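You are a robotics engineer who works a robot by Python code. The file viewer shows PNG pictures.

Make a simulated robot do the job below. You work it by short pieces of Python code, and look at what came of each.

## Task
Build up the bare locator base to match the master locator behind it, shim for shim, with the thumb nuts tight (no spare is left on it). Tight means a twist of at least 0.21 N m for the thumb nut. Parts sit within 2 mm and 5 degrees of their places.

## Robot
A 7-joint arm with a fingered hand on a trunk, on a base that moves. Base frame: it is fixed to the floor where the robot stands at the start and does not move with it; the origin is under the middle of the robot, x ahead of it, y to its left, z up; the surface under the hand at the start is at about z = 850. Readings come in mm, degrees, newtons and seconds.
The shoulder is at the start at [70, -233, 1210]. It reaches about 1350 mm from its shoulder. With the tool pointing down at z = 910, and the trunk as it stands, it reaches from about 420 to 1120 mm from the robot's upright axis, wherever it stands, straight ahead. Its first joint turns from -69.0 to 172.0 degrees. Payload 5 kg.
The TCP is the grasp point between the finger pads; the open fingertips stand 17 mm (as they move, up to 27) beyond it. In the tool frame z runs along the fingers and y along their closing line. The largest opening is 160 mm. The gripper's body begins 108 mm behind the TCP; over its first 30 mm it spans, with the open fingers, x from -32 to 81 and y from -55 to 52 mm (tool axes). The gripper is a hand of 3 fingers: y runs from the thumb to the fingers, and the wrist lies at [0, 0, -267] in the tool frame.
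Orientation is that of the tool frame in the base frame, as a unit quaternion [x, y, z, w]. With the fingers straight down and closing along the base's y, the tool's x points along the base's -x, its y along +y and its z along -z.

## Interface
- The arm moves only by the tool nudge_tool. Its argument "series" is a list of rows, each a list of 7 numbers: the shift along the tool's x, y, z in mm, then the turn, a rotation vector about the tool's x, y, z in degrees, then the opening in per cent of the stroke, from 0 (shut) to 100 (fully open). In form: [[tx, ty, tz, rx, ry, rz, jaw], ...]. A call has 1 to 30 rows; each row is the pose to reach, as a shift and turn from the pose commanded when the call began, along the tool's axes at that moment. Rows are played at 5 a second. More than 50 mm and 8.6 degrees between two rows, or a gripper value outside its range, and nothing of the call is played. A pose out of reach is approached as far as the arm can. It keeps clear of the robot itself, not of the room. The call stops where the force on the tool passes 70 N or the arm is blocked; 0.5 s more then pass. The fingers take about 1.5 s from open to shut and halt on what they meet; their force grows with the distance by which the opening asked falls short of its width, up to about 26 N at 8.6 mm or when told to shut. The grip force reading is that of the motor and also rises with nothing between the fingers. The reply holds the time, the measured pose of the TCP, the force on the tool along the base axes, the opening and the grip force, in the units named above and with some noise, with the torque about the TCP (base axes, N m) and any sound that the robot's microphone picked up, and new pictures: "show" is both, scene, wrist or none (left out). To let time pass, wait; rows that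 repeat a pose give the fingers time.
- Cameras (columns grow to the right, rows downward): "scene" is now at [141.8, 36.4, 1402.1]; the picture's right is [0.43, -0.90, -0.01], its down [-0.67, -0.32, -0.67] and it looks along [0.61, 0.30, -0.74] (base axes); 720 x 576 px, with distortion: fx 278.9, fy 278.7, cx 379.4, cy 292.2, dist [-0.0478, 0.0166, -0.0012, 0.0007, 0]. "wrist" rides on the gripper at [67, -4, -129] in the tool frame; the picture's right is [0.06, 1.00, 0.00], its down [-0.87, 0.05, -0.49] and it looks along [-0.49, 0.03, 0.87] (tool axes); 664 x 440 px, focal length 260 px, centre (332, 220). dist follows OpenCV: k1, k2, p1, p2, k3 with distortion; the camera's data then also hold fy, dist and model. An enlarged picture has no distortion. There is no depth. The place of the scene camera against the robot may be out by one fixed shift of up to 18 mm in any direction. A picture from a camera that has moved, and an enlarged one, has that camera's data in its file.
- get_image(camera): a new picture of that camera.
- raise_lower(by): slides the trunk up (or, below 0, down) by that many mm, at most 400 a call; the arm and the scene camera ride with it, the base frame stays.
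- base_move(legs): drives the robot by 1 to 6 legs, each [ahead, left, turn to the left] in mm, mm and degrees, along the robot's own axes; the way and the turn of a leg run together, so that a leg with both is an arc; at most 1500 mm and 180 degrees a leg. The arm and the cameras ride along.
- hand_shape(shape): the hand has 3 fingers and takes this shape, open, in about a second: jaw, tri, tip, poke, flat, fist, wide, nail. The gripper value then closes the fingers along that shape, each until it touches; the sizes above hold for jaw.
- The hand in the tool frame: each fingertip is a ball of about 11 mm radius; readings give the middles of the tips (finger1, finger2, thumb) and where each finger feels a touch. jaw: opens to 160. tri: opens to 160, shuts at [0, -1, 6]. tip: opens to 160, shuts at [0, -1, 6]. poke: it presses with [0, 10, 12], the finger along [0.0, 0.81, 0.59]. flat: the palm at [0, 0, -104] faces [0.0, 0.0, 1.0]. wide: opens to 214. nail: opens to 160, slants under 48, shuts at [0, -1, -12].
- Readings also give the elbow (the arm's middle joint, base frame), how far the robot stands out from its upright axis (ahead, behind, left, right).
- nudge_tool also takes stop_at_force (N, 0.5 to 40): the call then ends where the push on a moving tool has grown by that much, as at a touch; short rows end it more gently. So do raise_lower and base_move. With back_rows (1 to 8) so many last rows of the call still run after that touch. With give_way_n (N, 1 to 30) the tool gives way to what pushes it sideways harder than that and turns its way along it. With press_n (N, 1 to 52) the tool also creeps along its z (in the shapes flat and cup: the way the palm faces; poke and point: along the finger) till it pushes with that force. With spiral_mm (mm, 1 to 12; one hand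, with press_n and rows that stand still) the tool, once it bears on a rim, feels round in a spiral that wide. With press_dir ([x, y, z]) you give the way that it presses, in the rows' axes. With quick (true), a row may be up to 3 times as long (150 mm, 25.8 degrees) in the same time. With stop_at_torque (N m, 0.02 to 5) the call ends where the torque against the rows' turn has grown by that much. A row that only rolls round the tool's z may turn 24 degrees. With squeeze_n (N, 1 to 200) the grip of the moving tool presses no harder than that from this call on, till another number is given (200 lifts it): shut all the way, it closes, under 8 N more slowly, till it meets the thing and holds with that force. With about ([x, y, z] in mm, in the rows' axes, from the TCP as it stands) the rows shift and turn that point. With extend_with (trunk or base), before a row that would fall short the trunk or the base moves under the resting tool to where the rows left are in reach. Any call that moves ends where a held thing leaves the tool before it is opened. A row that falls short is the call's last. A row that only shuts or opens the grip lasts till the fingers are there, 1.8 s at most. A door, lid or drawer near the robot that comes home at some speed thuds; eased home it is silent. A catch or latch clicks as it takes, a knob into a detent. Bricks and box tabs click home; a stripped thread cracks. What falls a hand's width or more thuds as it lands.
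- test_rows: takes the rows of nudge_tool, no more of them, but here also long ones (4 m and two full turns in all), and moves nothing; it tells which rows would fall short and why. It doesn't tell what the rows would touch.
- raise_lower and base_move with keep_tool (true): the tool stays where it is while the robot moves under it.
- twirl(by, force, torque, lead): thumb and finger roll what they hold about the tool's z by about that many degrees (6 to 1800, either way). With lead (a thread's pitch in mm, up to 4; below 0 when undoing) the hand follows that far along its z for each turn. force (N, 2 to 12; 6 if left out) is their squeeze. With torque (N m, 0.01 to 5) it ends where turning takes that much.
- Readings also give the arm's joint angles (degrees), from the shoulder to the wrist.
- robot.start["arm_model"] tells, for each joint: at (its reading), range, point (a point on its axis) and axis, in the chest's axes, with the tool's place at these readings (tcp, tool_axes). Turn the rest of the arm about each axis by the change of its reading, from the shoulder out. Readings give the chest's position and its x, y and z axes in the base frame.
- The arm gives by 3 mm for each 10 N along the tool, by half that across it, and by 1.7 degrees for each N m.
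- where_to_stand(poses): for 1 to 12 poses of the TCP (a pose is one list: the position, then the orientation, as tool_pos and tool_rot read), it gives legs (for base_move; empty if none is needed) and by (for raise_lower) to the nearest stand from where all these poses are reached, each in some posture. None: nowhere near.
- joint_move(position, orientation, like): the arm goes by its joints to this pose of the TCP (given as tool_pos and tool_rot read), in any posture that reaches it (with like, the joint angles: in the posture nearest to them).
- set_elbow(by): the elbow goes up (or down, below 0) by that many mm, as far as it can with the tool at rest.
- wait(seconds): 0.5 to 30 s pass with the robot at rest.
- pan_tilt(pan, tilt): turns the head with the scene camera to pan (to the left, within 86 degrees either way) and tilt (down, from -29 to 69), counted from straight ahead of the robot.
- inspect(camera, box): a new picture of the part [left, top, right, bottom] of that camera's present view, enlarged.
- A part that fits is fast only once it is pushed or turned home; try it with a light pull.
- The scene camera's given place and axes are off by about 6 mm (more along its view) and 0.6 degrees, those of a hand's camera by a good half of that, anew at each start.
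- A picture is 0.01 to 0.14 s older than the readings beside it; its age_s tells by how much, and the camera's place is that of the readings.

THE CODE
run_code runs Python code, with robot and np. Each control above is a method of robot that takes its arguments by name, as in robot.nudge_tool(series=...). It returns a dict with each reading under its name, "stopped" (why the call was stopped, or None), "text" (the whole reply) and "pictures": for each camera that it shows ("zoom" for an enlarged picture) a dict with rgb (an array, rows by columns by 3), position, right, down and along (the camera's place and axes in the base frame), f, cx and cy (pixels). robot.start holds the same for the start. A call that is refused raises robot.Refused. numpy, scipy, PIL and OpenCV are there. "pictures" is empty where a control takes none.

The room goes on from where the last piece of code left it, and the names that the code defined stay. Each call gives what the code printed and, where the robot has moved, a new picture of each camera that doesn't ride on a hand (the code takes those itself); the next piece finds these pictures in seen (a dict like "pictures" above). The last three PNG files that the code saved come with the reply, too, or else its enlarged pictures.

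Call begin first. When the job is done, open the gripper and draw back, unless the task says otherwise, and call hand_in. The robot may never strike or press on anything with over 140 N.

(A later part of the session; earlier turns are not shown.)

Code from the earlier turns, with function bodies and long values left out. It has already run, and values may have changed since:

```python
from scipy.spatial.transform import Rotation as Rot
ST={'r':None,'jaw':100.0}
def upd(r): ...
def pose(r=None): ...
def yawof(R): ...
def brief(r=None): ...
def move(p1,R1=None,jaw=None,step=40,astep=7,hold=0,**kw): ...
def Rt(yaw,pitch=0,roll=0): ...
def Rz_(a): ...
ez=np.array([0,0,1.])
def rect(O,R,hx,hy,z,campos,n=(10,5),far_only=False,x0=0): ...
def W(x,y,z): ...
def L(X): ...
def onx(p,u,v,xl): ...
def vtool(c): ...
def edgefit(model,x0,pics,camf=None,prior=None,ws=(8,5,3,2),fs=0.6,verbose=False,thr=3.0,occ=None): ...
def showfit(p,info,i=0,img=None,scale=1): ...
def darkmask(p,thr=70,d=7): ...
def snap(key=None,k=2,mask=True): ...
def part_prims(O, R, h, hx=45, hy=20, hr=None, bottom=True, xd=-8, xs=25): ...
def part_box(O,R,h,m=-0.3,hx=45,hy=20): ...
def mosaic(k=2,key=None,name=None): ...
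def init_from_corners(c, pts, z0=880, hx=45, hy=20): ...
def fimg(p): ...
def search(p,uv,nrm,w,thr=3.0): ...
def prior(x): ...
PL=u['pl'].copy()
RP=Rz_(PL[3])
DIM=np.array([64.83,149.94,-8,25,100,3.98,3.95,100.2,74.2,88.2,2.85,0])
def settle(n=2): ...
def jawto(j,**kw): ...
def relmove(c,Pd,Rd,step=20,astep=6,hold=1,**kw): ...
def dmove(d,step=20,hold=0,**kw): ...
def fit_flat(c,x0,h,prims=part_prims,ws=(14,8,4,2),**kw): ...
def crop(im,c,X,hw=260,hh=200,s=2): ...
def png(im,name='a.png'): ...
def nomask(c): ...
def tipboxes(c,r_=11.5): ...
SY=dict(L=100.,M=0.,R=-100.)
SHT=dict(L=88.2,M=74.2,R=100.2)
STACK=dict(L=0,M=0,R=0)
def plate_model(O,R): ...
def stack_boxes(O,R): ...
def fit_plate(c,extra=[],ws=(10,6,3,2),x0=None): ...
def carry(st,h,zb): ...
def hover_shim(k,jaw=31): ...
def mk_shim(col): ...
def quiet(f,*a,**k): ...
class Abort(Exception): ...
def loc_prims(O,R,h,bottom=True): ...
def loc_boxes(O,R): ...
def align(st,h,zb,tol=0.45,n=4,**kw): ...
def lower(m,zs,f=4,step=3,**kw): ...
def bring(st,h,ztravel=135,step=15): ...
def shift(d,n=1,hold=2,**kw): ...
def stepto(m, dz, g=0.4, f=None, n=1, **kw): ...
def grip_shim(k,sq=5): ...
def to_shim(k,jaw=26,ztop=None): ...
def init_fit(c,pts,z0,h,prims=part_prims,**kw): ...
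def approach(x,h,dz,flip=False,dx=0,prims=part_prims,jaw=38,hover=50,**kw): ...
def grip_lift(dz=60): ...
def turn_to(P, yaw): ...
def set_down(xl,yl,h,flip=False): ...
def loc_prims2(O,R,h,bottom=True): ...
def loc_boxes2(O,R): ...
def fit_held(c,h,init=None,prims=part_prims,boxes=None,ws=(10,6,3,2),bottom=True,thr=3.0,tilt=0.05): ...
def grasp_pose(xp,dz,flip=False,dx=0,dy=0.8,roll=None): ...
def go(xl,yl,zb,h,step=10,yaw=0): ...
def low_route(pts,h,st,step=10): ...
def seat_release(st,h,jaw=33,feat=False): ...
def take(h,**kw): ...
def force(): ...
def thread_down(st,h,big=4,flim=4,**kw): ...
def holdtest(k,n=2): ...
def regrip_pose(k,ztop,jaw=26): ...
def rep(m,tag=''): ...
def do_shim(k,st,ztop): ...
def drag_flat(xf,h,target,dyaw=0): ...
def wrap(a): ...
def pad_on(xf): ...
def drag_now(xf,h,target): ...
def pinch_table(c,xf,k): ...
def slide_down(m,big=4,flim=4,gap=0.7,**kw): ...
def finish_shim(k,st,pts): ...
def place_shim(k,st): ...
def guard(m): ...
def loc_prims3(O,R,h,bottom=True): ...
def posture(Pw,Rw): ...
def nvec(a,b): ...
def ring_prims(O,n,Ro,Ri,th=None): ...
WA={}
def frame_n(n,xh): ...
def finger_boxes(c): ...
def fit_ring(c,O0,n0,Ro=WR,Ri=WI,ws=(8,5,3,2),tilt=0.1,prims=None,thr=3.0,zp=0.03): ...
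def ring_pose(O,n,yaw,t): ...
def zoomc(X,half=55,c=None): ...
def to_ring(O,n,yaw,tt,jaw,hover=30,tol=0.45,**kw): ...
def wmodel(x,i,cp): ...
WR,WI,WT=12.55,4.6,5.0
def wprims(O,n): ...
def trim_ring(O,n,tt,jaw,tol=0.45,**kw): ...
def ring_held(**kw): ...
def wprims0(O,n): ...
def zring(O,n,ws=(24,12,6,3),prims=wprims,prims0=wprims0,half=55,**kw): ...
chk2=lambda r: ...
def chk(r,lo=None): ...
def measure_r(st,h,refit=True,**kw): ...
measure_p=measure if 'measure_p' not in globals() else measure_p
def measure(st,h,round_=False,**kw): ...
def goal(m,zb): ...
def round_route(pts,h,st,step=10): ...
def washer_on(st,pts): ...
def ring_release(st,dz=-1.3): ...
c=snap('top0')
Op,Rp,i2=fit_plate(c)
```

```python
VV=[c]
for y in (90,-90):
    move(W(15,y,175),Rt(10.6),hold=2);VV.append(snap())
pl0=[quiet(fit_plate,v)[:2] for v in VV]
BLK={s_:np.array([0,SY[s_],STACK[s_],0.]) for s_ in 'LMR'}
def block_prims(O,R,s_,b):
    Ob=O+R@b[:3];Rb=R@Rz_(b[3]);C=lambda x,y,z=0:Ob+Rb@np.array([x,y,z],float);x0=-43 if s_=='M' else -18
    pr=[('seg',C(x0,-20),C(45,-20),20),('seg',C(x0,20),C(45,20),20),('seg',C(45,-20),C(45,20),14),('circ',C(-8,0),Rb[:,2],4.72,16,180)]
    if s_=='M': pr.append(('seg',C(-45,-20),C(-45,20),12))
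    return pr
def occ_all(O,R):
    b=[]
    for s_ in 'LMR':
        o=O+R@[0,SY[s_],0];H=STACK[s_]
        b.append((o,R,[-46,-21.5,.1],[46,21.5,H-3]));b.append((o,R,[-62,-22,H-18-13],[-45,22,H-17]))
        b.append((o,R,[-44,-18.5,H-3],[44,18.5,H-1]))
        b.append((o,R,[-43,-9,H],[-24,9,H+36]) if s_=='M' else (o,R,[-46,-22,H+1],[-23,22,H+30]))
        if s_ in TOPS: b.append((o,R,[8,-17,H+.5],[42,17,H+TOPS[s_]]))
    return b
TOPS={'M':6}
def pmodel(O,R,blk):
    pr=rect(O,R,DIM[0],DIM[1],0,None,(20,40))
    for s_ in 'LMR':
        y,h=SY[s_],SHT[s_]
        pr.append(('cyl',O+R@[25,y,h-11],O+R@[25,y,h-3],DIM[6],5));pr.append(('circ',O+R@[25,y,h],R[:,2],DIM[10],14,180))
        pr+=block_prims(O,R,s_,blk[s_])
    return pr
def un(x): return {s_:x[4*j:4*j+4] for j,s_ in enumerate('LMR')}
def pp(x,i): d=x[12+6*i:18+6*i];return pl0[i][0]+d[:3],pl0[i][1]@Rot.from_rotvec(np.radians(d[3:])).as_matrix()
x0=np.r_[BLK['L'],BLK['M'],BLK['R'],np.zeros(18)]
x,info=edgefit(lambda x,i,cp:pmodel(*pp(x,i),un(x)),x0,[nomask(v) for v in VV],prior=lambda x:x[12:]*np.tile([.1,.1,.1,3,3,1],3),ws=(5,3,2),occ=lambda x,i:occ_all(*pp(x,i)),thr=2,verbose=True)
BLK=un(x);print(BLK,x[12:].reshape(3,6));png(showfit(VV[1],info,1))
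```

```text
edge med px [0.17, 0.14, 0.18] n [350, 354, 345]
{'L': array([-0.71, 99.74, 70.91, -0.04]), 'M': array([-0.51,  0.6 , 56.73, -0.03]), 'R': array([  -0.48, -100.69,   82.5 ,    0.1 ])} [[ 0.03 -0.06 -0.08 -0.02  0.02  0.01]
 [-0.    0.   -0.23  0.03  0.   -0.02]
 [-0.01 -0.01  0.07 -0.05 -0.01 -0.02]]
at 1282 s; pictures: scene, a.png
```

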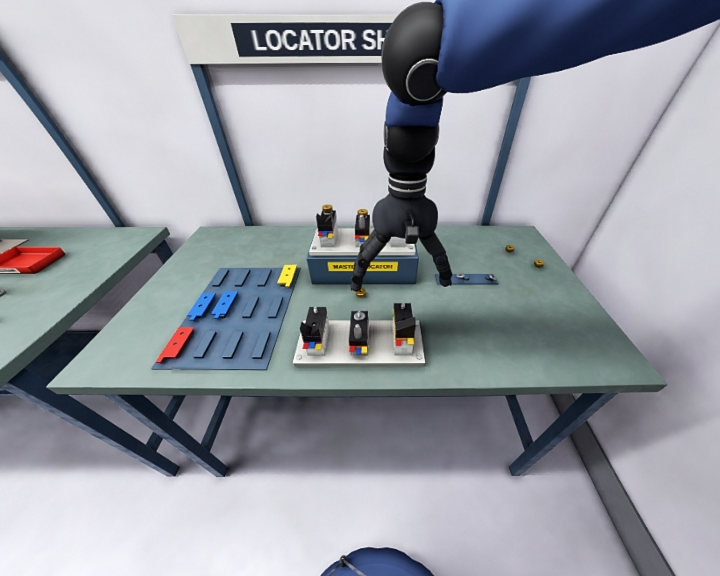

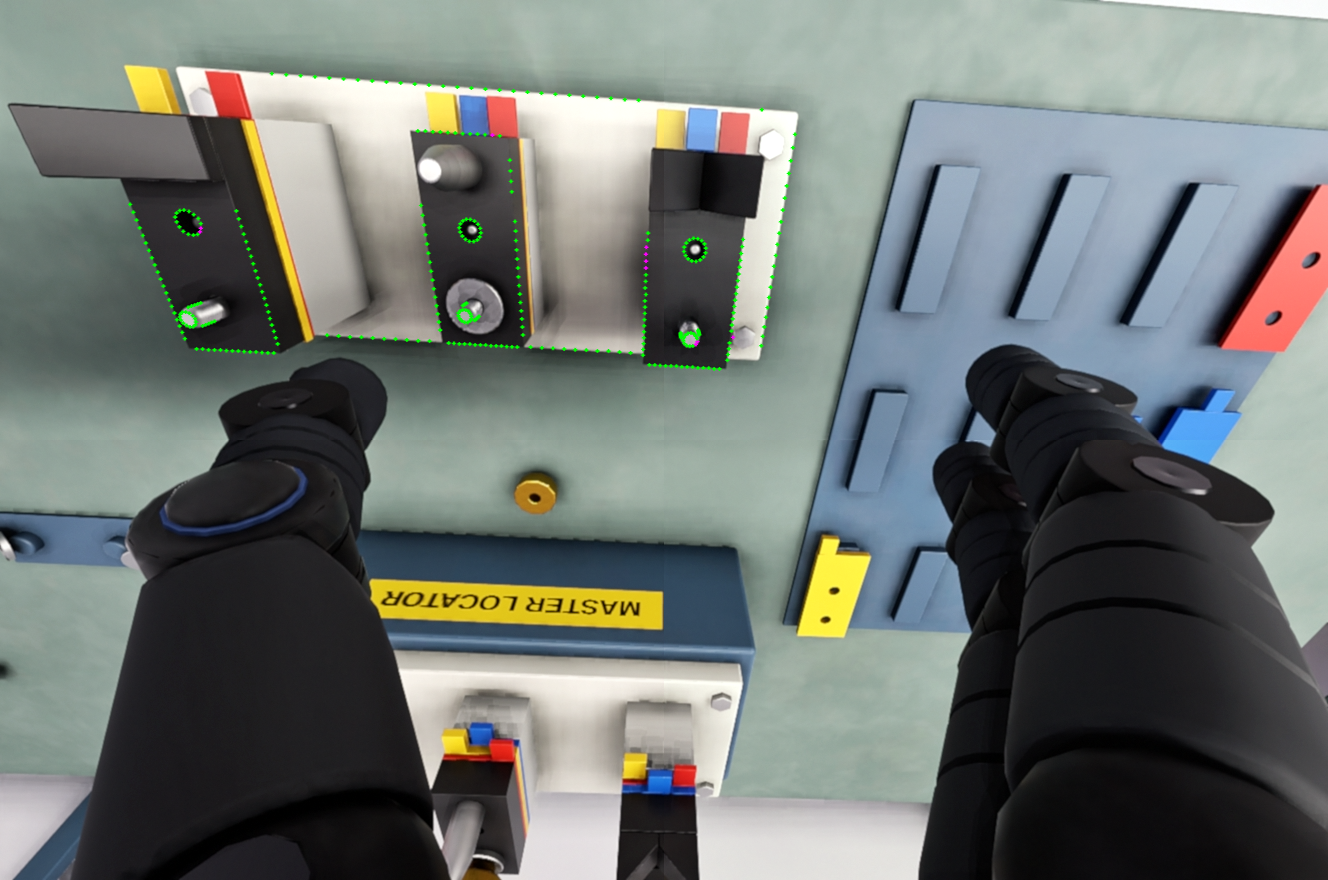

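```python
fit_plate_old=fit_plate
def finger_boxes2(c):
    P,R=vtool(c);b=finger_boxes(c)
    for t in ST['r']['fingertips']:
        s_=np.sign(t[1]);lo,hi=sorted([t[1]-s_*11,t[1]+s_*70]);b.append((P,R,[t[0]-12,lo,t[2]-70],[t[0]+12,hi,t[2]-6]))
    return b
def fit_plate(c,extra=[],ws=(10,6,3,2),x0=None):
    x0=np.r_[PL,0,0] if x0 is None else np.array(x0,float);fb=finger_boxes2(c)
    def ps(x): return x[:3],Rz_(x[3])@Rot.from_rotvec(np.radians([x[4],x[5],0])).as_matrix()
    x,info=edgefit(lambda x,i,cp:pmodel(*ps(x),BLK),x0,[nomask(c)],prior=lambda x:np.r_[(x[:4]-x0[:4])*.03,x[4:]*5],ws=ws,occ=lambda x,i:occ_all(*ps(x))+extra+fb)
    e=info['e'][0];print('plate d',x-np.r_[PL,0,0],'med',info['med'],'n',info['n'],'inl',int((abs(e)<.6).sum()),'sd',info['sd'])
    return ps(x)+(info,)
c=snap();Op,Rp,i2=fit_plate(c);png(showfit(c,i2),'a.png')
fit_plate_old(c);
```

```text
plate d [ 0.35 -0.68 -0.14  0.05  0.01  0.01] med [0.18] n [305] inl 279 sd [0.02 0.02 0.03 0.01 0.02 0.02]
plate d [ 0.36 -0.67 -0.22  0.08  0.05 -0.01] med [0.16] n [144] inl 125 sd [0.02 0.03 0.06 0.02 0.02 0.02]
at 1282 s; pictures: a.png
```

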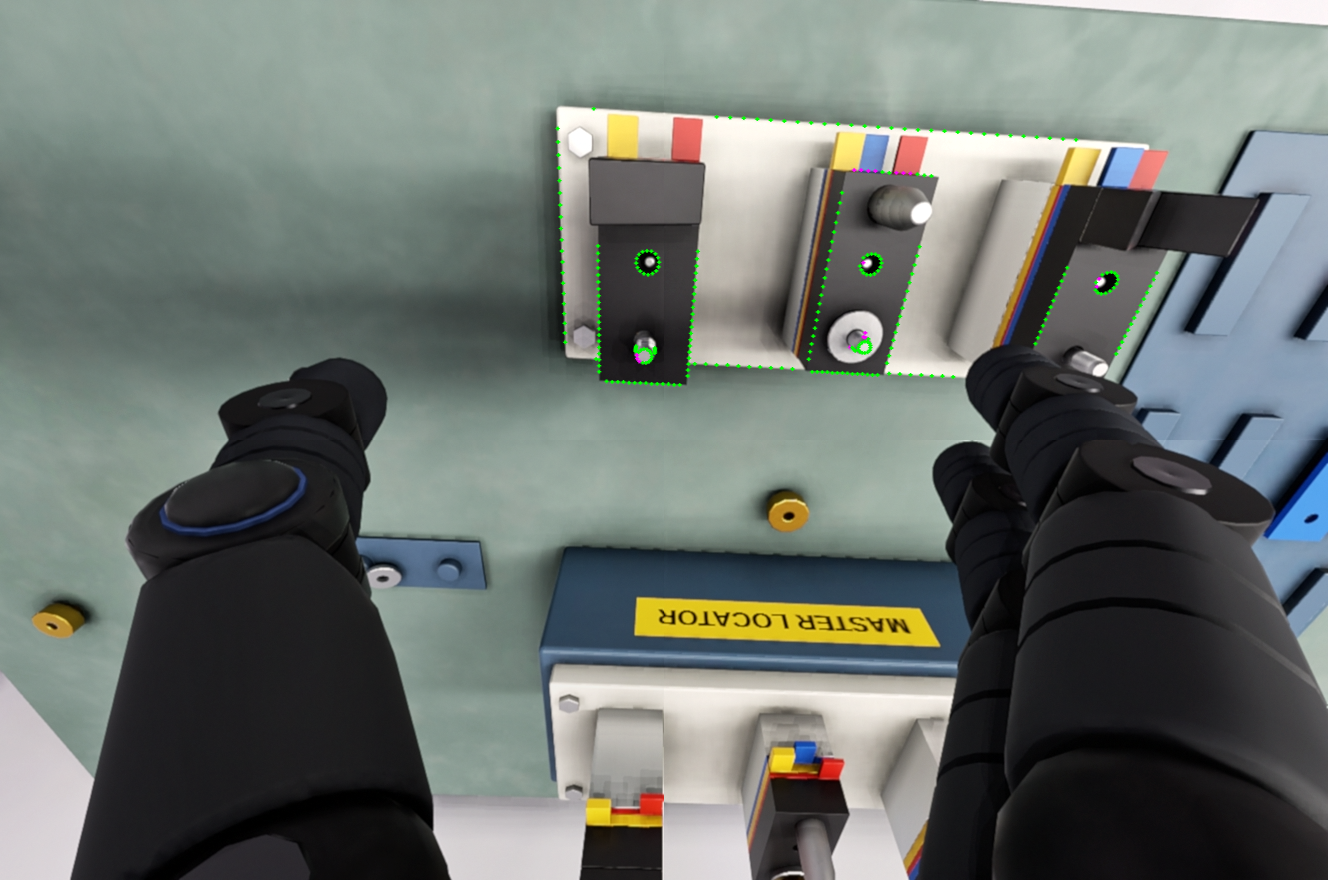

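```python
move(W(130,-300,160),Rt(PL[3]),jaw=40,step=30)
move(W(235,-350,70),Rt(PL[3]),step=25,hold=3);brief()
c=snap();png(c['rgb'],'c.png')
WO={};WN={}
for k,nm in (('2','a.png'),('3','b.png')):
    O=WA[k][:3].copy();n=RP@nvec(*WA[k][3:5])
    z,O,n=zring(O,n,half=45);WO[k]=O;WN[k]=n;png(ST['im'],nm)
```

```text
t=1286 pos [ 709.8 -155.4  937.2] yaw 10.8 z-axis [0.006, 0.003, -1.0] F [-0.7, 0.0, -0.5] open 66.7 gf 5.1 stop None
ring [ 257.55 -302.07   -2.79] tilt [12.4  17.62] | in tool [-18.72  46.04  75.85] [-12.88  17.63] med [0.11] n [59] inl 58
ring [ 246.73 -403.39    0.13] tilt [ -4.92 -30.25] | in tool [ -7.46 -55.23  72.79] [  4.68 -30.18] med [0.16] n [88] inl 88
at 1286 s; pictures: scene, c.png, a.png, b.png
```

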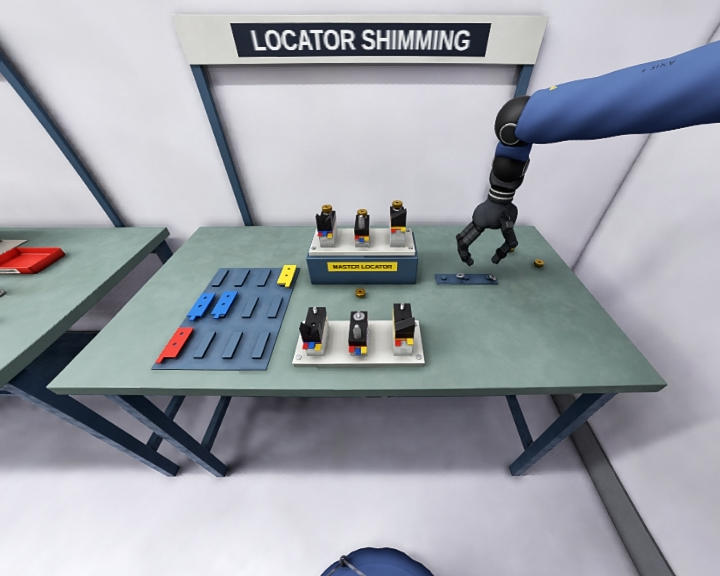

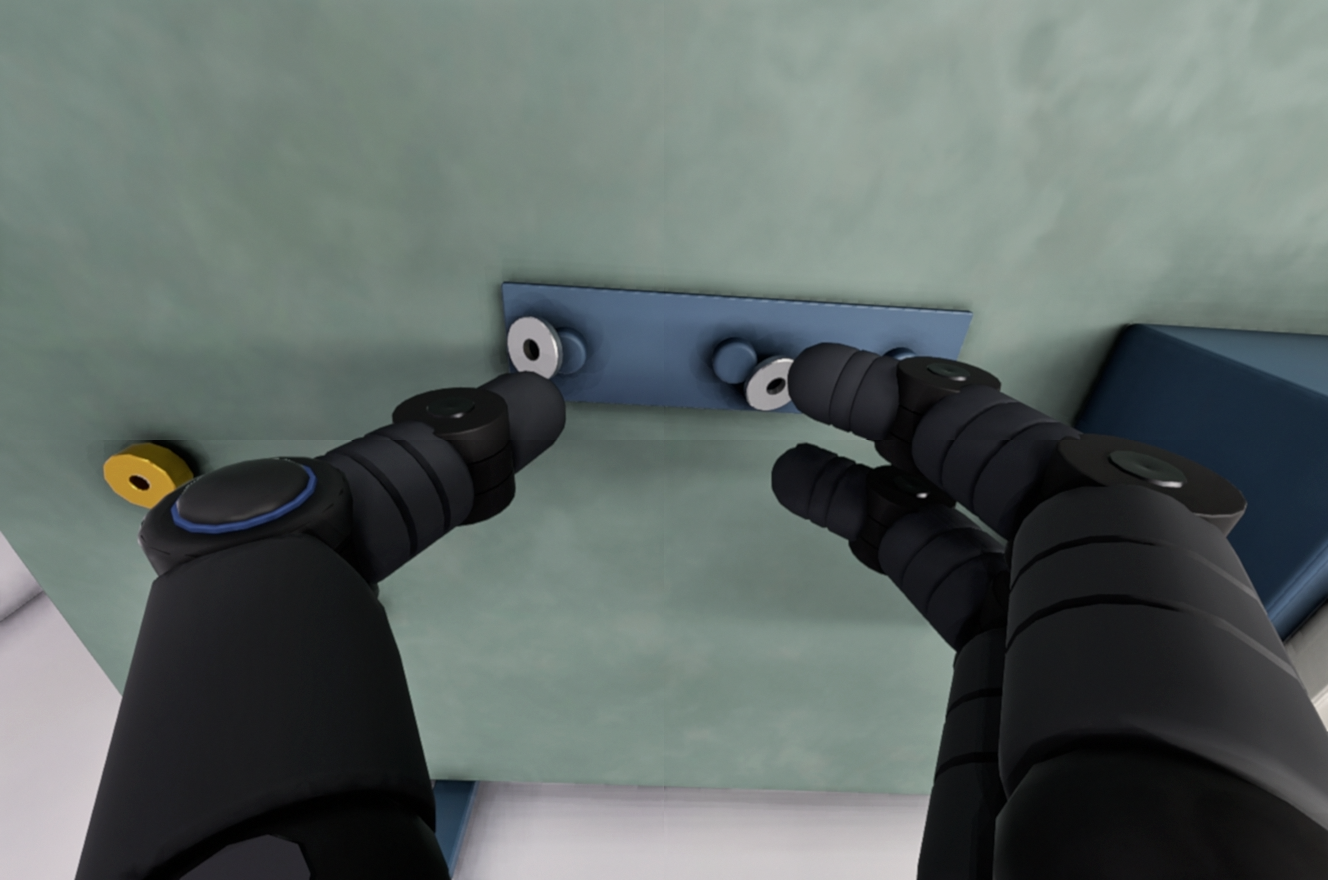

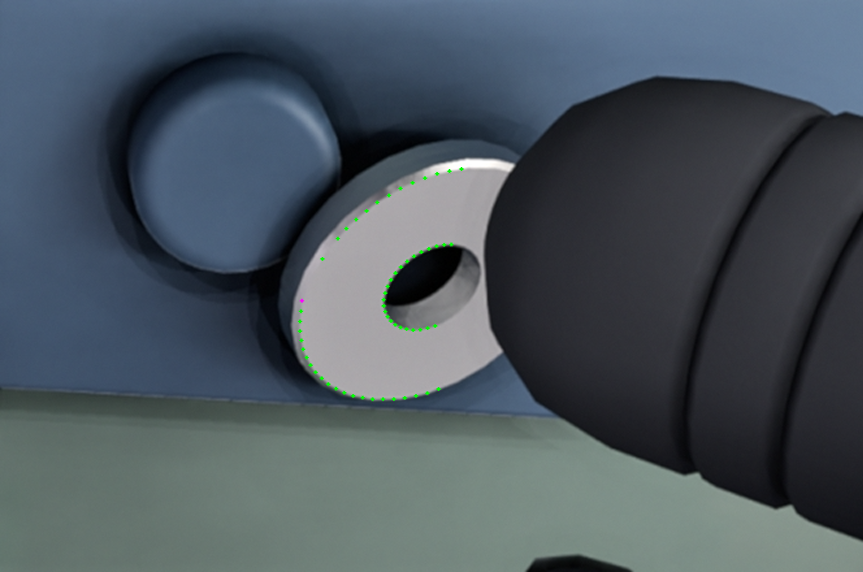

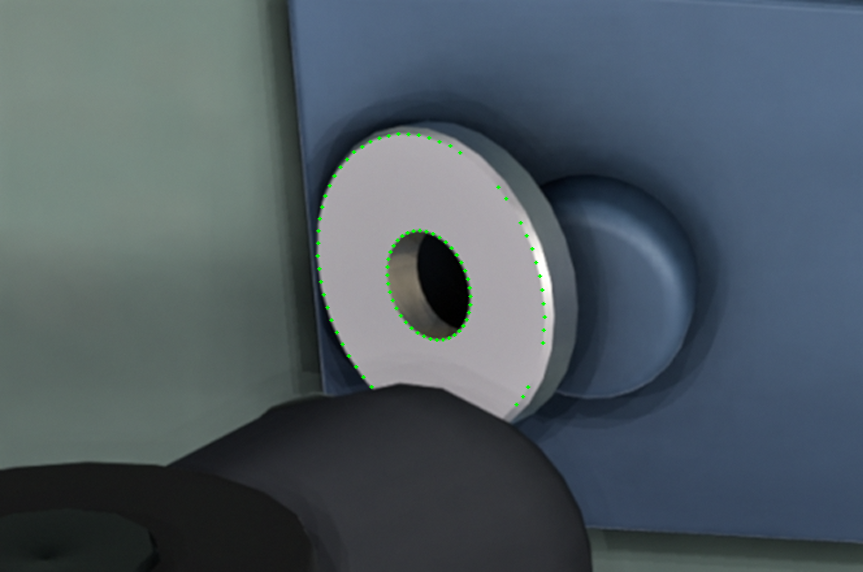

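```python
O,n=WO['2'],WN['2'];nl=RP.T@n;YW=np.degrees(np.arctan2(nl[1],nl[0]));print(YW)
CP=np.array(ST['r']['chest position']);CA=np.array(ST['r']['chest axes']).T
Pd,Rd=ring_pose(O,n,YW,[0,1,45]);posture(Pd,Rd)
move(W(240,-330,75),Rt(PL[3]+YW),jaw=23,step=20)
move(Pd,Rd,step=15,astep=5,hold=3,stop_at_force=8);brief();print(ST['r']['fingertips'])
z,O,n=zring(O,n,half=45,tilt=0.5);png(ST['im'],'a.png');c=snap();png(c['rgb'],'b.png')
```

```text
55.3033553256135
[ 116.   10. -143.   75.  -75.   37.   -6.] err 0.0 margin 4 elbow [ -17.36 -358.25  558.65]
t=1292 pos [728.1 -90.1 904.4] yaw 65.9 z-axis [-0.147, -0.327, -0.934] F [0.0, -0.4, -0.9] open 37.0 gf 0.1 stop None
[[14.4, 29.7, -10.7], [-14.1, 29.1, -12.7], [-0.1, -31.2, -12.6]]
ring [ 256.91 -301.56   -6.14] tilt [12.47 17.46] | in tool [ 2.28  0.94 46.37] [-0.03 -0.07] med [0.24] n [106] inl 104
at 1292 s; pictures: scene, a.png, b.png
```

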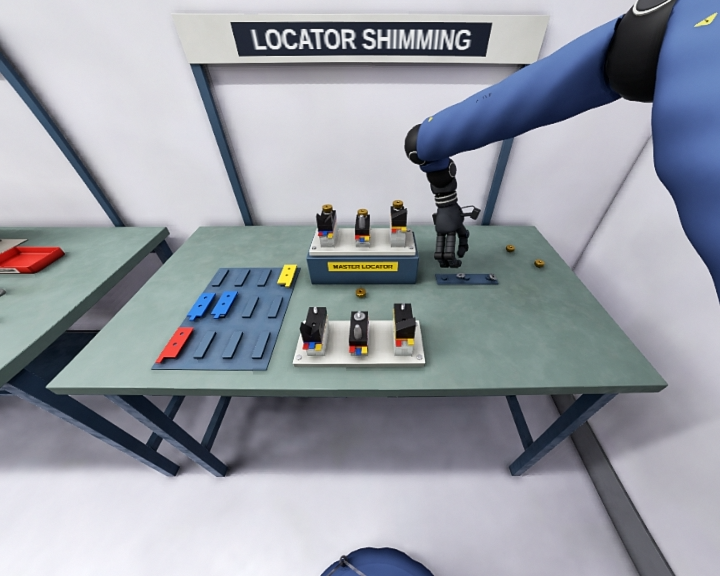

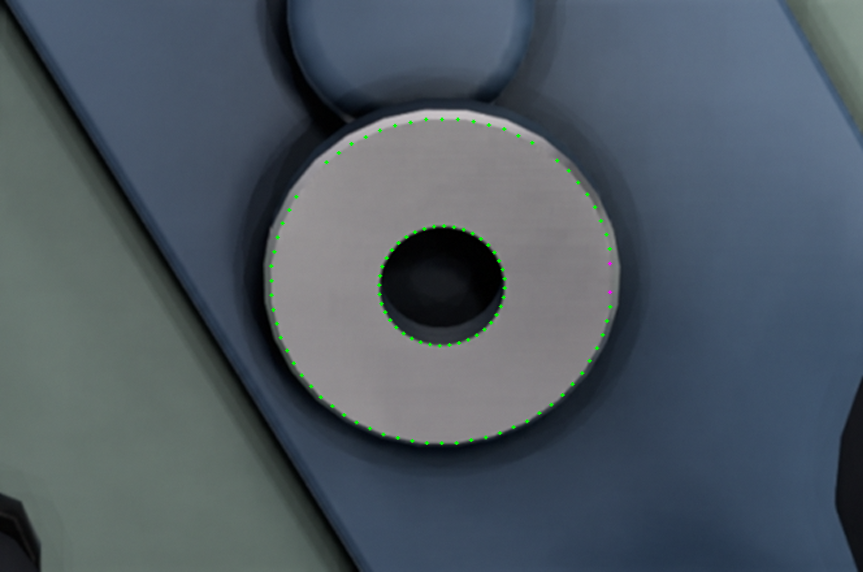

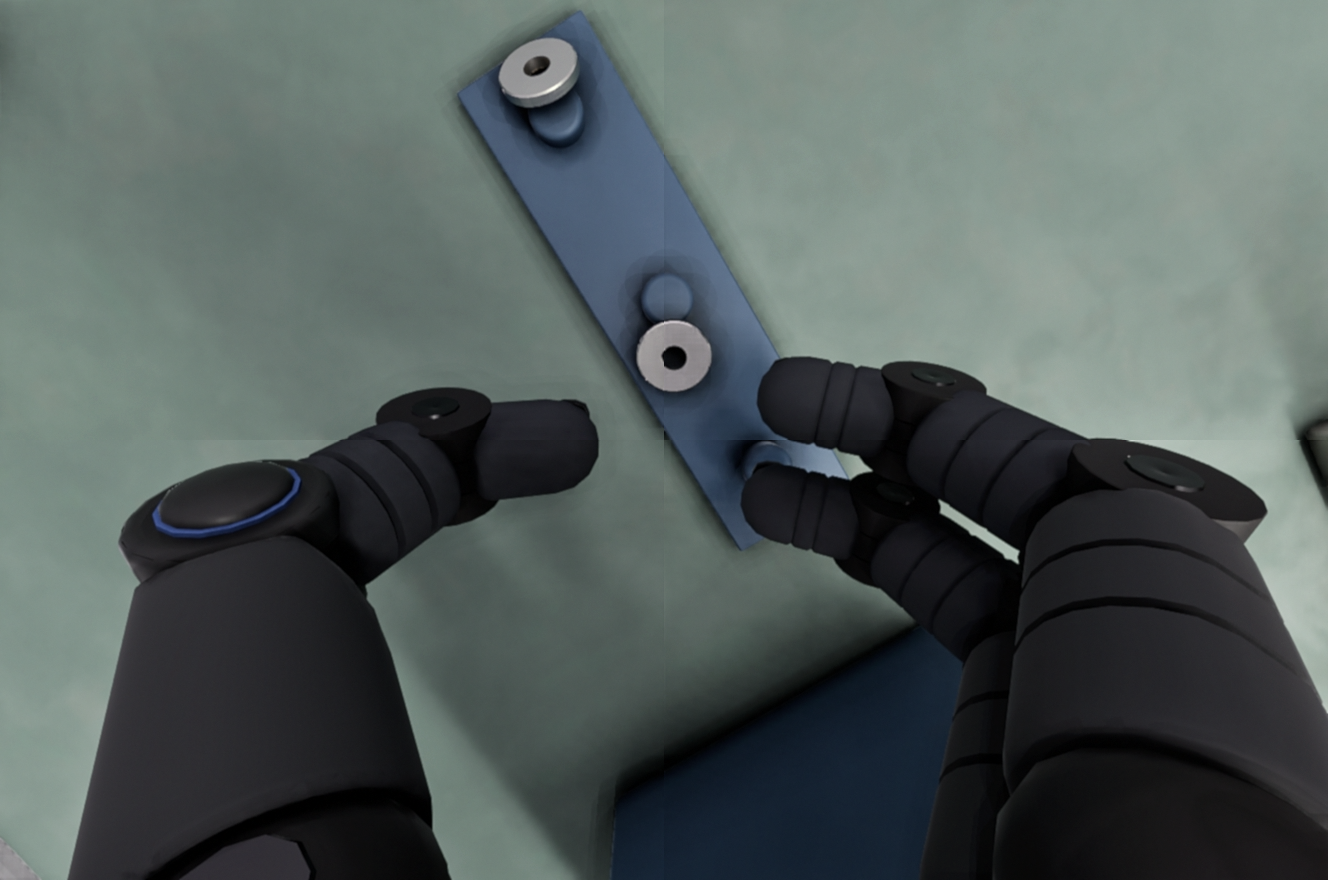

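```python
tt=np.array([0,1,-5.4]);ST['jaw']=21
relmove(z,*ring_pose(O,n,YW,[0,1,6]),step=6,hold=3,stop_at_force=2.5)
z,O,n=zring(O,n,tilt=0.5)
relmove(z,*ring_pose(O,n,YW,[0,1,-3]),step=2,hold=3,stop_at_force=2.5)
O,n=trim_ring(O,n,tt,21);brief();print(ST['r']['fingertips'],ST['r'].get('touch'));png(ST['im'],'a.png')
```

```text
ring [ 256.59 -300.71   -3.88] tilt [12.63 17.62] | in tool [-0.39  2.25  6.82] [-0.16 -0.07] med [0.2] n [107] inl 106
ring [ 257.32 -300.86   -3.65] tilt [12.65 17.58] | in tool [ 0.07  0.73 -2.63] [-0.26  0.01] med [0.2] n [108] inl 108
ring [ 257.32 -300.9    -3.67] tilt [12.62 17.49] | in tool [-0.02  0.74 -2.43] [-0.16 -0.03] med [0.2] n [109] inl 107
t=1297 pos [ 720.5 -108.8  861.7] yaw 65.9 z-axis [-0.146, -0.324, -0.935] F [0.2, 0.7, 2.3] open 33.8 gf 0.0 stop stopped in row 2: the force on the tool changed by as much as was asked; the commanded pose now lies on the row's line, as far along as the tool got
[[15.1, 27.5, -12.9], [-15.1, 26.5, -11.8], [-0.1, -28.7, -12.8]] [None, [-21.0, 21.1, -1.1], None]
at 1297 s; pictures: scene, a.png
```

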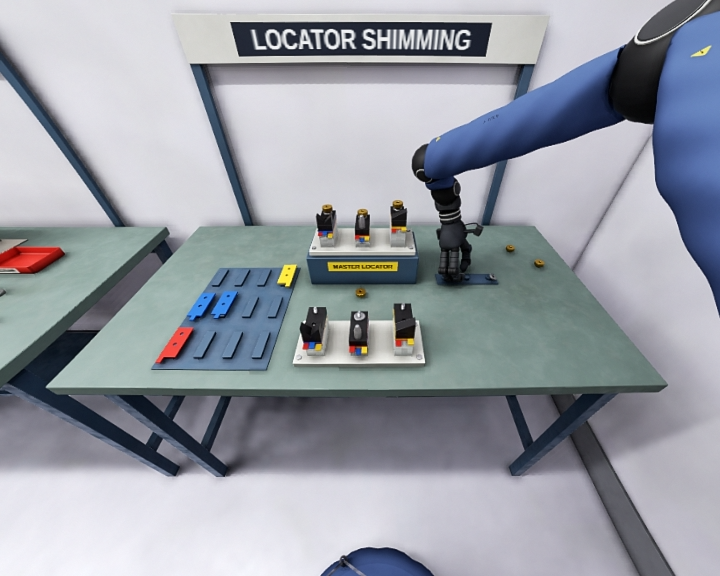

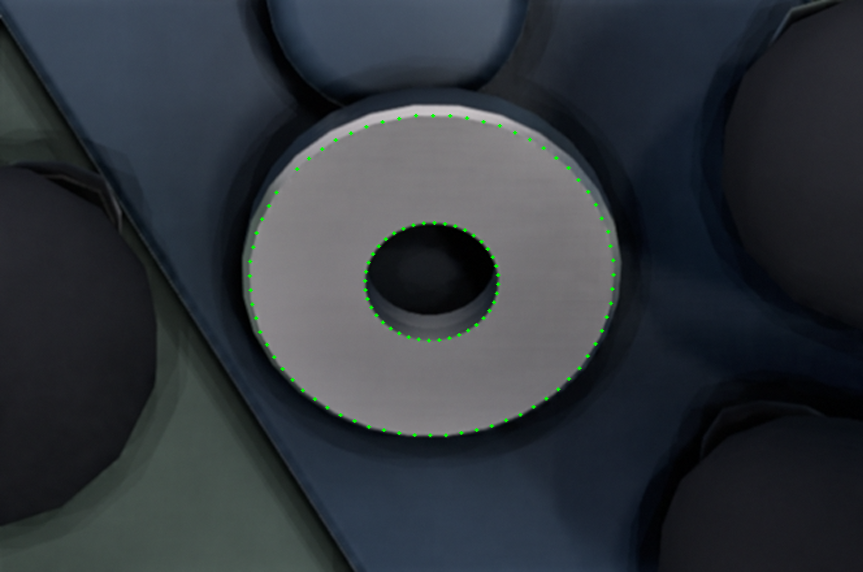

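```python
n2=n+ez*0.9;n2/=np.linalg.norm(n2);print(np.degrees(np.arccos(n2[2])))
z,O,n=zring(O,n,tilt=1.0)
relmove(z,*ring_pose(O,n2,YW,[0,1,-1.5]),step=3,astep=3,hold=3,stop_at_force=3)
O,n=trim_ring(O,n,np.array([0,1,-5.8]),21);brief();print(ST['r']['fingertips'],ST['r'].get('touch'));png(ST['im'],'a.png')
```

```text
11.1293078850534
ring [ 257.32 -300.9    -3.67] tilt [12.63 17.49] | in tool [-0.02  0.74 -2.43] [-0.17 -0.04] med [0.21] n [109] inl 108
ring [ 255.74 -300.41   -3.34] tilt [12.59 17.56] | in tool [ 0.18  0.8  -1.49] [-10.09  -0.18] med [0.17] n [103] inl 102
ring [ 256.78 -300.64   -3.56] tilt [12.55 17.55] | in tool [ 0.21  1.34 -5.29] [-10.13  -0.18] med [0.17] n [99] inl 99
ring [ 256.82 -300.6    -3.56] tilt [12.51 17.56] | in tool [ 0.23  1.3  -5.39] [-10.1   -0.15] med [0.2] n [102] inl 100
t=1300 pos [ 721.3 -109.2  857.5] yaw 66.0 z-axis [-0.078, -0.176, -0.981] F [0.7, 0.7, 0.1] open 34.3 gf 0.1 stop None
[[15.1, 27.5, -12.9], [-15.4, 27.4, -11.8], [-0.1, -28.7, -12.8]] None
at 1300 s; pictures: scene, a.png
```

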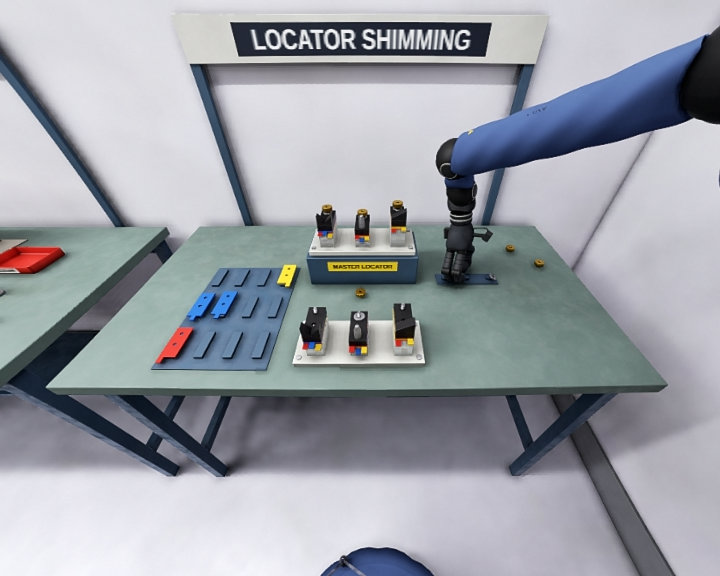

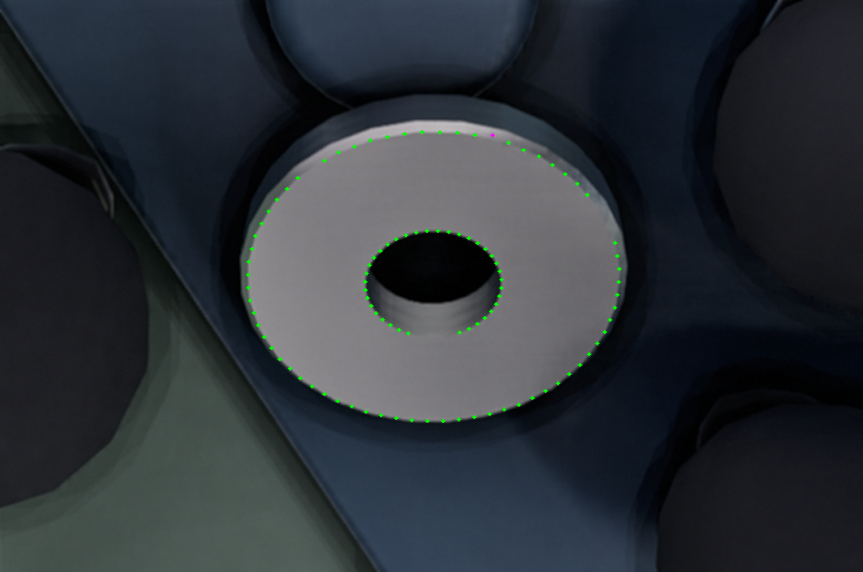

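```python
ST['jaw']=0
r=upd(robot.nudge_tool(series=[[0,0,0.4,0,0,0,0]]*7,squeeze_n=5));brief();print(r['fingertips'],r.get('touch'))
z,O,n=ring_held();png(ST['im'],'a.png')
```

```text
t=1303 pos [ 720.5 -109.7  858.4] yaw 66.0 z-axis [-0.078, -0.176, -0.981] F [1.0, 0.1, 1.2] open 10.4 gf 3.6 stop None
[[15.2, 13.1, -12.5], [-14.4, 15.8, -12.5], [0.0, -18.9, -12.8]] [[10.2, 7.0, -5.9], [-8.9, 9.5, -1.3], [0.0, -11.4, -4.2]]
ring [ 257.35 -299.97   -4.42] tilt [13.87 16.5 ] | in tool [-0.48  1.25 -5.96] [-9.98 -1.77] med [0.13] n [57] inl 55
at 1303 s; pictures: scene, a.png
```

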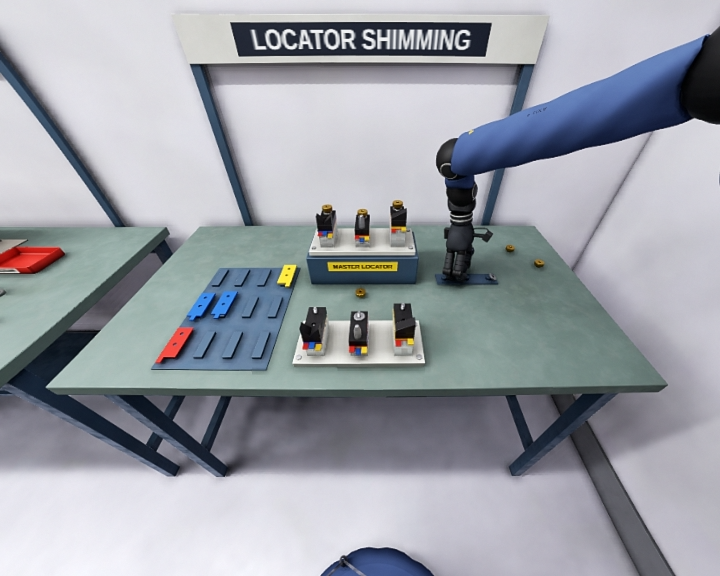

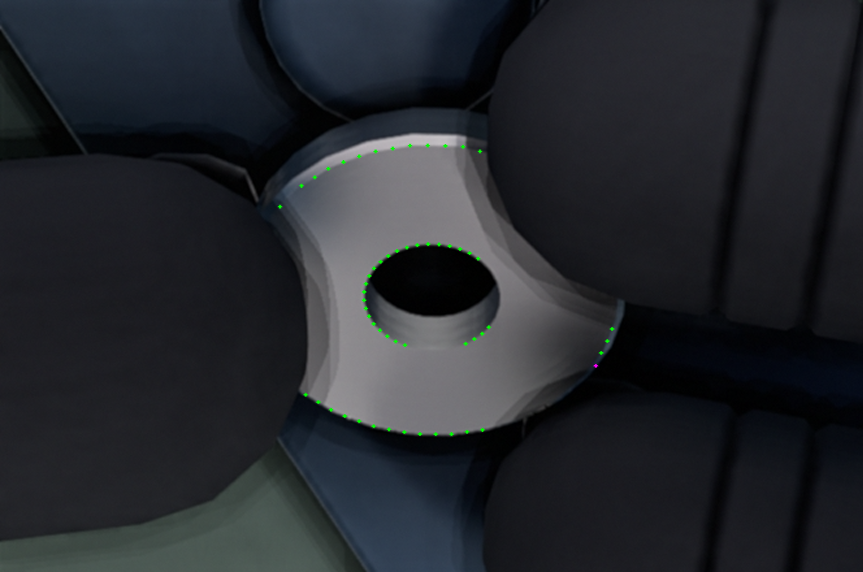

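```python
shift([1,1.5,12],n=3,hold=2);brief();print(ST['r']['fingertips'],ST['r'].get('touch'))
z,O,n=ring_held();png(ST['im'],'a.png')
```

```text
t=1304 pos [ 721.2 -107.8  869.2] yaw 66.0 z-axis [-0.081, -0.176, -0.981] F [-0.9, -0.2, -0.3] open 10.8 gf 3.2 stop None
[[15.2, 13.1, -12.5], [-14.4, 15.8, -12.5], [0.0, -18.9, -12.8]] [[10.5, 7.0, -6.7], [-9.1, 9.8, -1.7], [-0.3, -10.7, -2.5]]
ring [ 258.82 -300.3     6.44] tilt [13.36 14.98] | in tool [-0.54  1.3  -5.47] [-8.47 -2.35] med [0.11] n [58] inl 56
at 1304 s; pictures: scene, a.png
```

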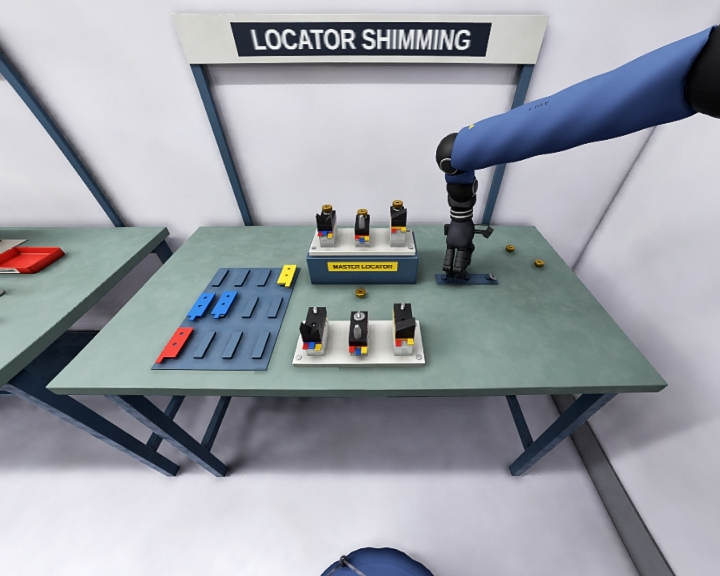

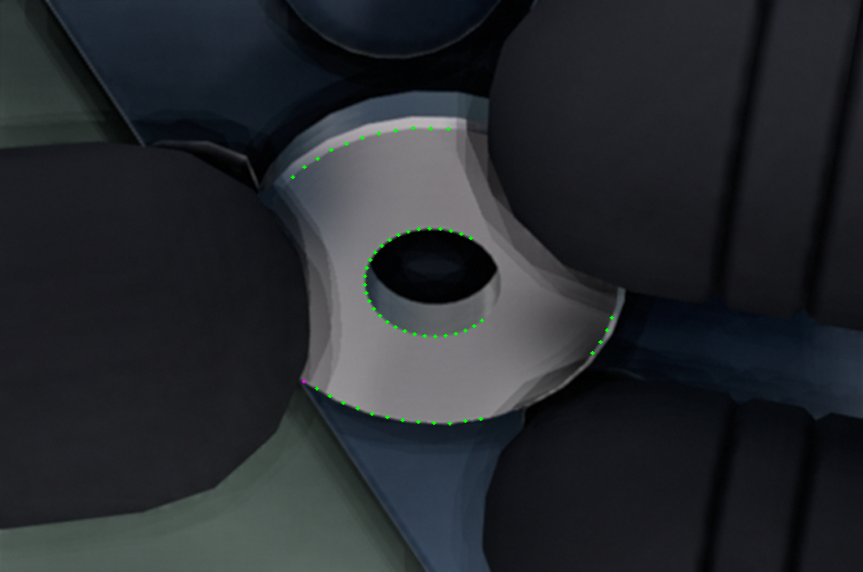

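```python
chk(move(W(255,-300,16),Rt(PL[3]+50),step=5,astep=3))
chk(move(W(180,-300,10),Rt(PL[3]+20),step=8,astep=3))
chk(move(W(165,-300,-8),Rt(PL[3]),step=5,astep=3,hold=2))
z,O,n=ring_held()
r=shift([0,0,-12],n=8,hold=1,stop_at_force=2.5);brief();print(L(pose()[0]),r.get('touch'))
z,O,n=ring_held();png(ST['im'],'a.png')
```

```text
ring [ 167.17 -298.89   -2.85] tilt [10.34 -6.34] | in tool [-0.41  0.81 -5.32] [-10.51  -6.29] med [0.15] n [61] inl 60
t=1312 pos [ 629.4 -122.2  850.7] yaw 10.6 z-axis [0.004, 0.0, -1.0] F [0.3, -0.1, 0.2] open 9.1 gf 5.2 stop stopped in row 7: the force on the tool changed by as much as was asked; the commanded pose now lies on the row's line, as far along as the tool got
[ 163.98 -301.03  -16.04] [[9.5, 8.7, -3.7], [-10.4, 8.2, -4.3], [0.8, -10.1, -2.3]]
ring [ 168.32 -296.5   -11.77] tilt [ 1.43 -3.11] | in tool [-0.43  1.84 -5.72] [-1.58 -3.15] med [0.16] n [59] inl 57
at 1312 s; pictures: scene, a.png
```

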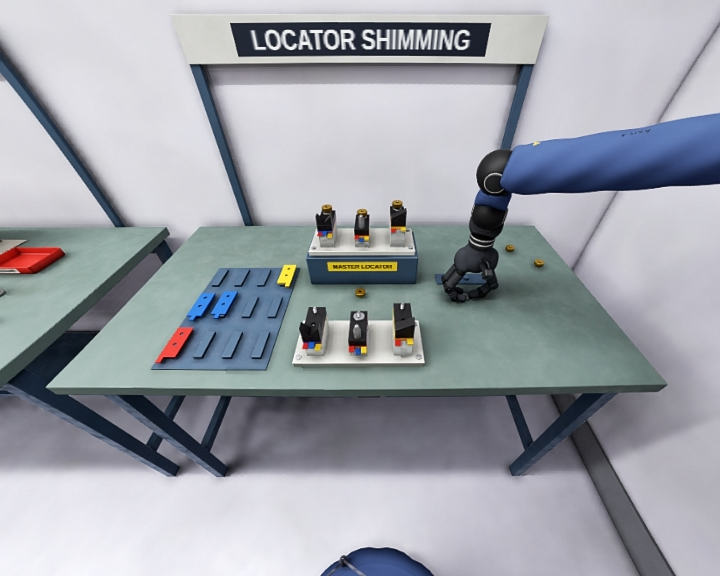

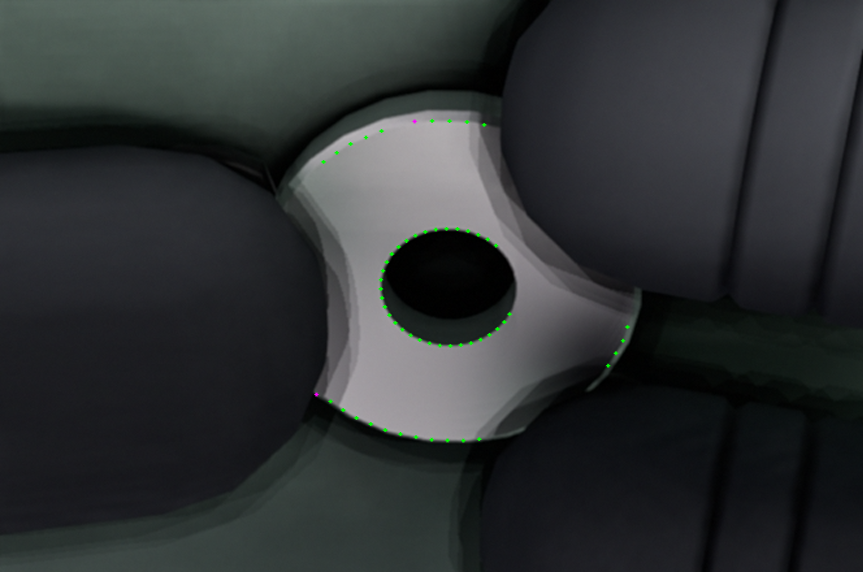

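```python
shift([0,0,.5],hold=1);jawto(20);z,O,n=zring(O,ez.copy(),tilt=1.0)
r=upd(robot.nudge_tool(series=[[0,0,0,0,0,0,20.]]*4,press_n=3));brief();print(r.get('touch'))
ST['jaw']=0;r=upd(robot.nudge_tool(series=[[0,0,0,0,0,0,0.]]*7,press_n=3,squeeze_n=5));brief();print(r['fingertips'],r.get('touch'))
shift([0,0,12],n=3,hold=2);brief();print(ST['r']['fingertips'],ST['r'].get('touch'))
ST['held']=(np.array([-.4,1.2,-5.8]),np.diag([-1.,1,-1]));z,O,n=ring_held();png(ST['im'],'a.png')
```

```text
ring [ 167.3  -297.78  -11.26] tilt [ 0.12 -0.01] | in tool [-0.47  1.74 -3.88] [-0.22  0.04] med [0.19] n [108] inl 108
t=1315 pos [ 629.4 -120.9  848.5] yaw 10.6 z-axis [0.002, 0.002, -1.0] F [-0.3, 0.3, 2.1] open 31.8 gf 0.1 stop None
[[16.8, 20.5, -0.9], None, [0.4, -28.3, -0.8]]
t=1317 pos [ 629.9 -120.7  848.4] yaw 10.6 z-axis [0.004, 0.0, -1.0] F [-0.4, 0.0, 3.7] open 11.8 gf 4.9 stop None
[[15.2, 15.9, -12.7], [-15.1, 14.1, -12.4], [-0.4, -20.6, -12.8]] [[10.7, 8.1, -2.2], [-8.7, 8.8, -1.8], [1.7, -12.1, -3.8]]
t=1318 pos [ 628.9 -121.   858.9] yaw 10.6 z-axis [0.004, 0.0, -1.0] F [0.1, -0.4, 0.4] open 11.3 gf 5.0 stop None
[[14.7, 14.7, -11.2], [-15.1, 14.1, -12.4], [-0.4, -20.6, -12.8]] [[9.0, 7.9, -1.3], [-8.5, 8.4, -1.3], [1.5, -12.2, -3.0]]
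ring [ 167.66 -298.93   -3.33] tilt [-0.63 -1.44] | in tool [ 0.38  0.05 -5.68] [ 0.5  -1.28] med [0.15] n [70] inl 68
at 1318 s; pictures: scene, a.png
```

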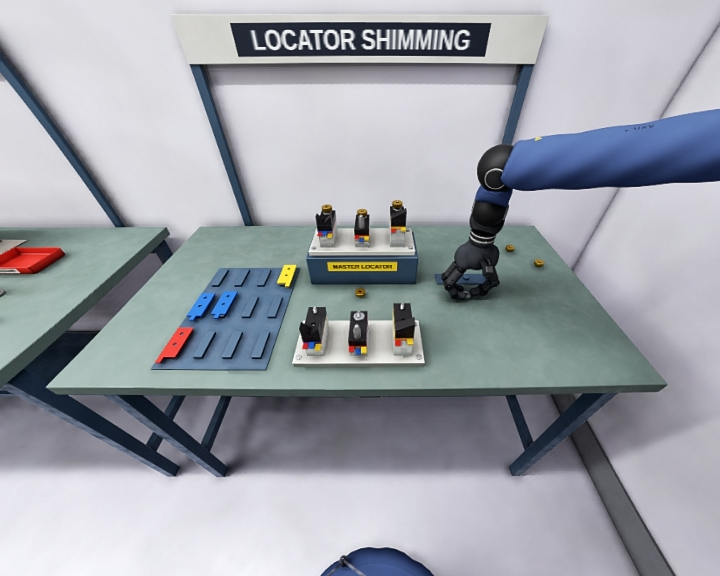

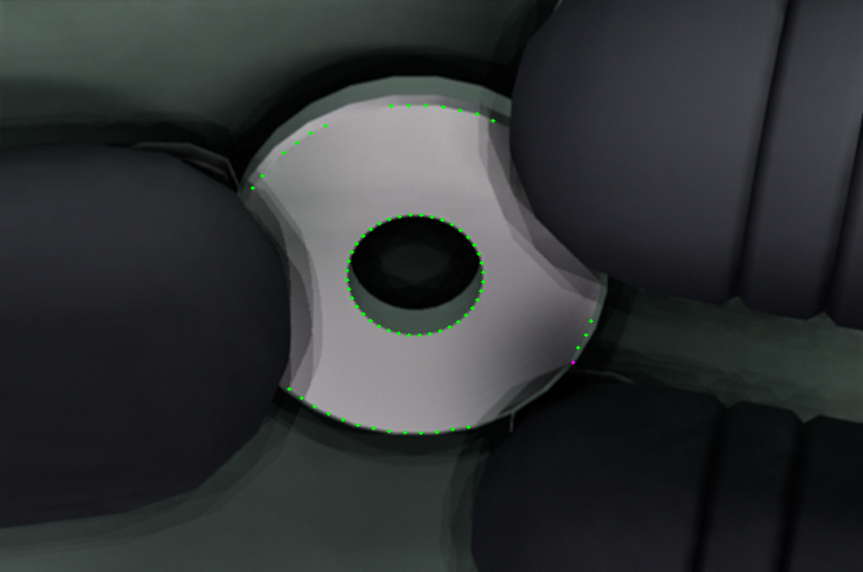

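```python
m=washer_on('R',[(135,-230,5,0),(125,-100,8)])
```

```text
start z 108.9 stud [2.58 0.27] dowel [2.58 0.27] rot [ 0.01  2.66 -0.04] F [0.7, 0.4, 0.3] held [ 0.24 -0.13 -5.32]
step -4.21531 z 105.1 stud [0.24 0.54] dowel [0.24 0.54] rot [0.12 0.43 0.48] F [-0.8, -0.2, 0.0] held [ 0.36 -0.13 -5.54]
step -1.2 z 104.4 stud [0.28 0.44] dowel [0.28 0.44] rot [ 0.35 -0.14 -0.13] F [0.6, 0.1, 0.3] held [ 0.28 -0.15 -5.4 ]
step -1.2 z 103.0 stud [-0.55 -0.16] dowel [-0.55 -0.16] rot [ 2.62 -0.97 -0.1 ] F [0.7, 0.0, -0.1] held [ 0.24 -0.79 -5.27]
step -1.3 z 101.8 stud [ 0.27 -0.28] dowel [ 0.27 -0.28] rot [ 2.06 -0.59  0.04] F [-0.2, -1.2, -1.2] held [ 0.28 -0.86 -5.39]
step -1.3 z 100.5 stud [0.4  0.21] dowel [0.4  0.21] rot [ 1.19 -0.38  0.04] F [0.1, 0.3, 0.2] held [ 0.29 -0.86 -5.36]
step -1.3 z 98.3 stud [ 0.45 -0.37] dowel [ 0.45 -0.37] rot [ 0.78 -0.45  0.05] F [-0.5, 0.1, -0.1] held [ 0.29 -0.87 -5.41]
step -1.3 z 97.0 stud [ 0.25 -0.22] dowel [ 0.25 -0.22] rot [0.33 0.24 0.11] F [-0.2, -0.1, 0.1] held [ 0.31 -0.87 -5.39]
step -3 z 94.1 stud [-0.42 -0.17] dowel [-0.42 -0.17] rot [0.29 0.11 0.02] F [1.1, 0.3, 0.5] held [ 0.28 -0.87 -5.4 ]
step -3 z 91.3 stud [-0.38  0.15] dowel [-0.38  0.15] rot [-1.77  1.28  0.08] F [-0.4, -0.7, -0.5] held [ 0.3  -0.23 -5.24]
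step -2.55541 z 89.7 stud [-0.84  0.16] dowel [-0.84  0.16] rot [-1.48  0.65  0.09] F [-1.2, -0.3, 0.0] held [ 0.6  -0.33 -5.86]
step -1.5 z 86.8 stud [-0.17 -0.15] dowel [-0.17 -0.15] rot [-0.57 -0.35  0.08] F [0.4, 0.1, 0.6] held [ 0.14 -0.23 -5.02]
step -1.5 z 85.1 stud [-0.03  0.12] dowel [-0.03  0.12] rot [-0.06 -0.63  0.02] F [-0.7, 0.8, -0.2] held [-0.03 -0.22 -4.69]
step -0.933753 z 83.7 stud [0.28 0.07] dowel [0.28 0.07] rot [ 0.04 -0.89  0.11] F [-0.4, 0.3, -0.4] held [-0.08 -0.23 -4.61]
at 1337 s; pictures: scene, a.png, b.png
```

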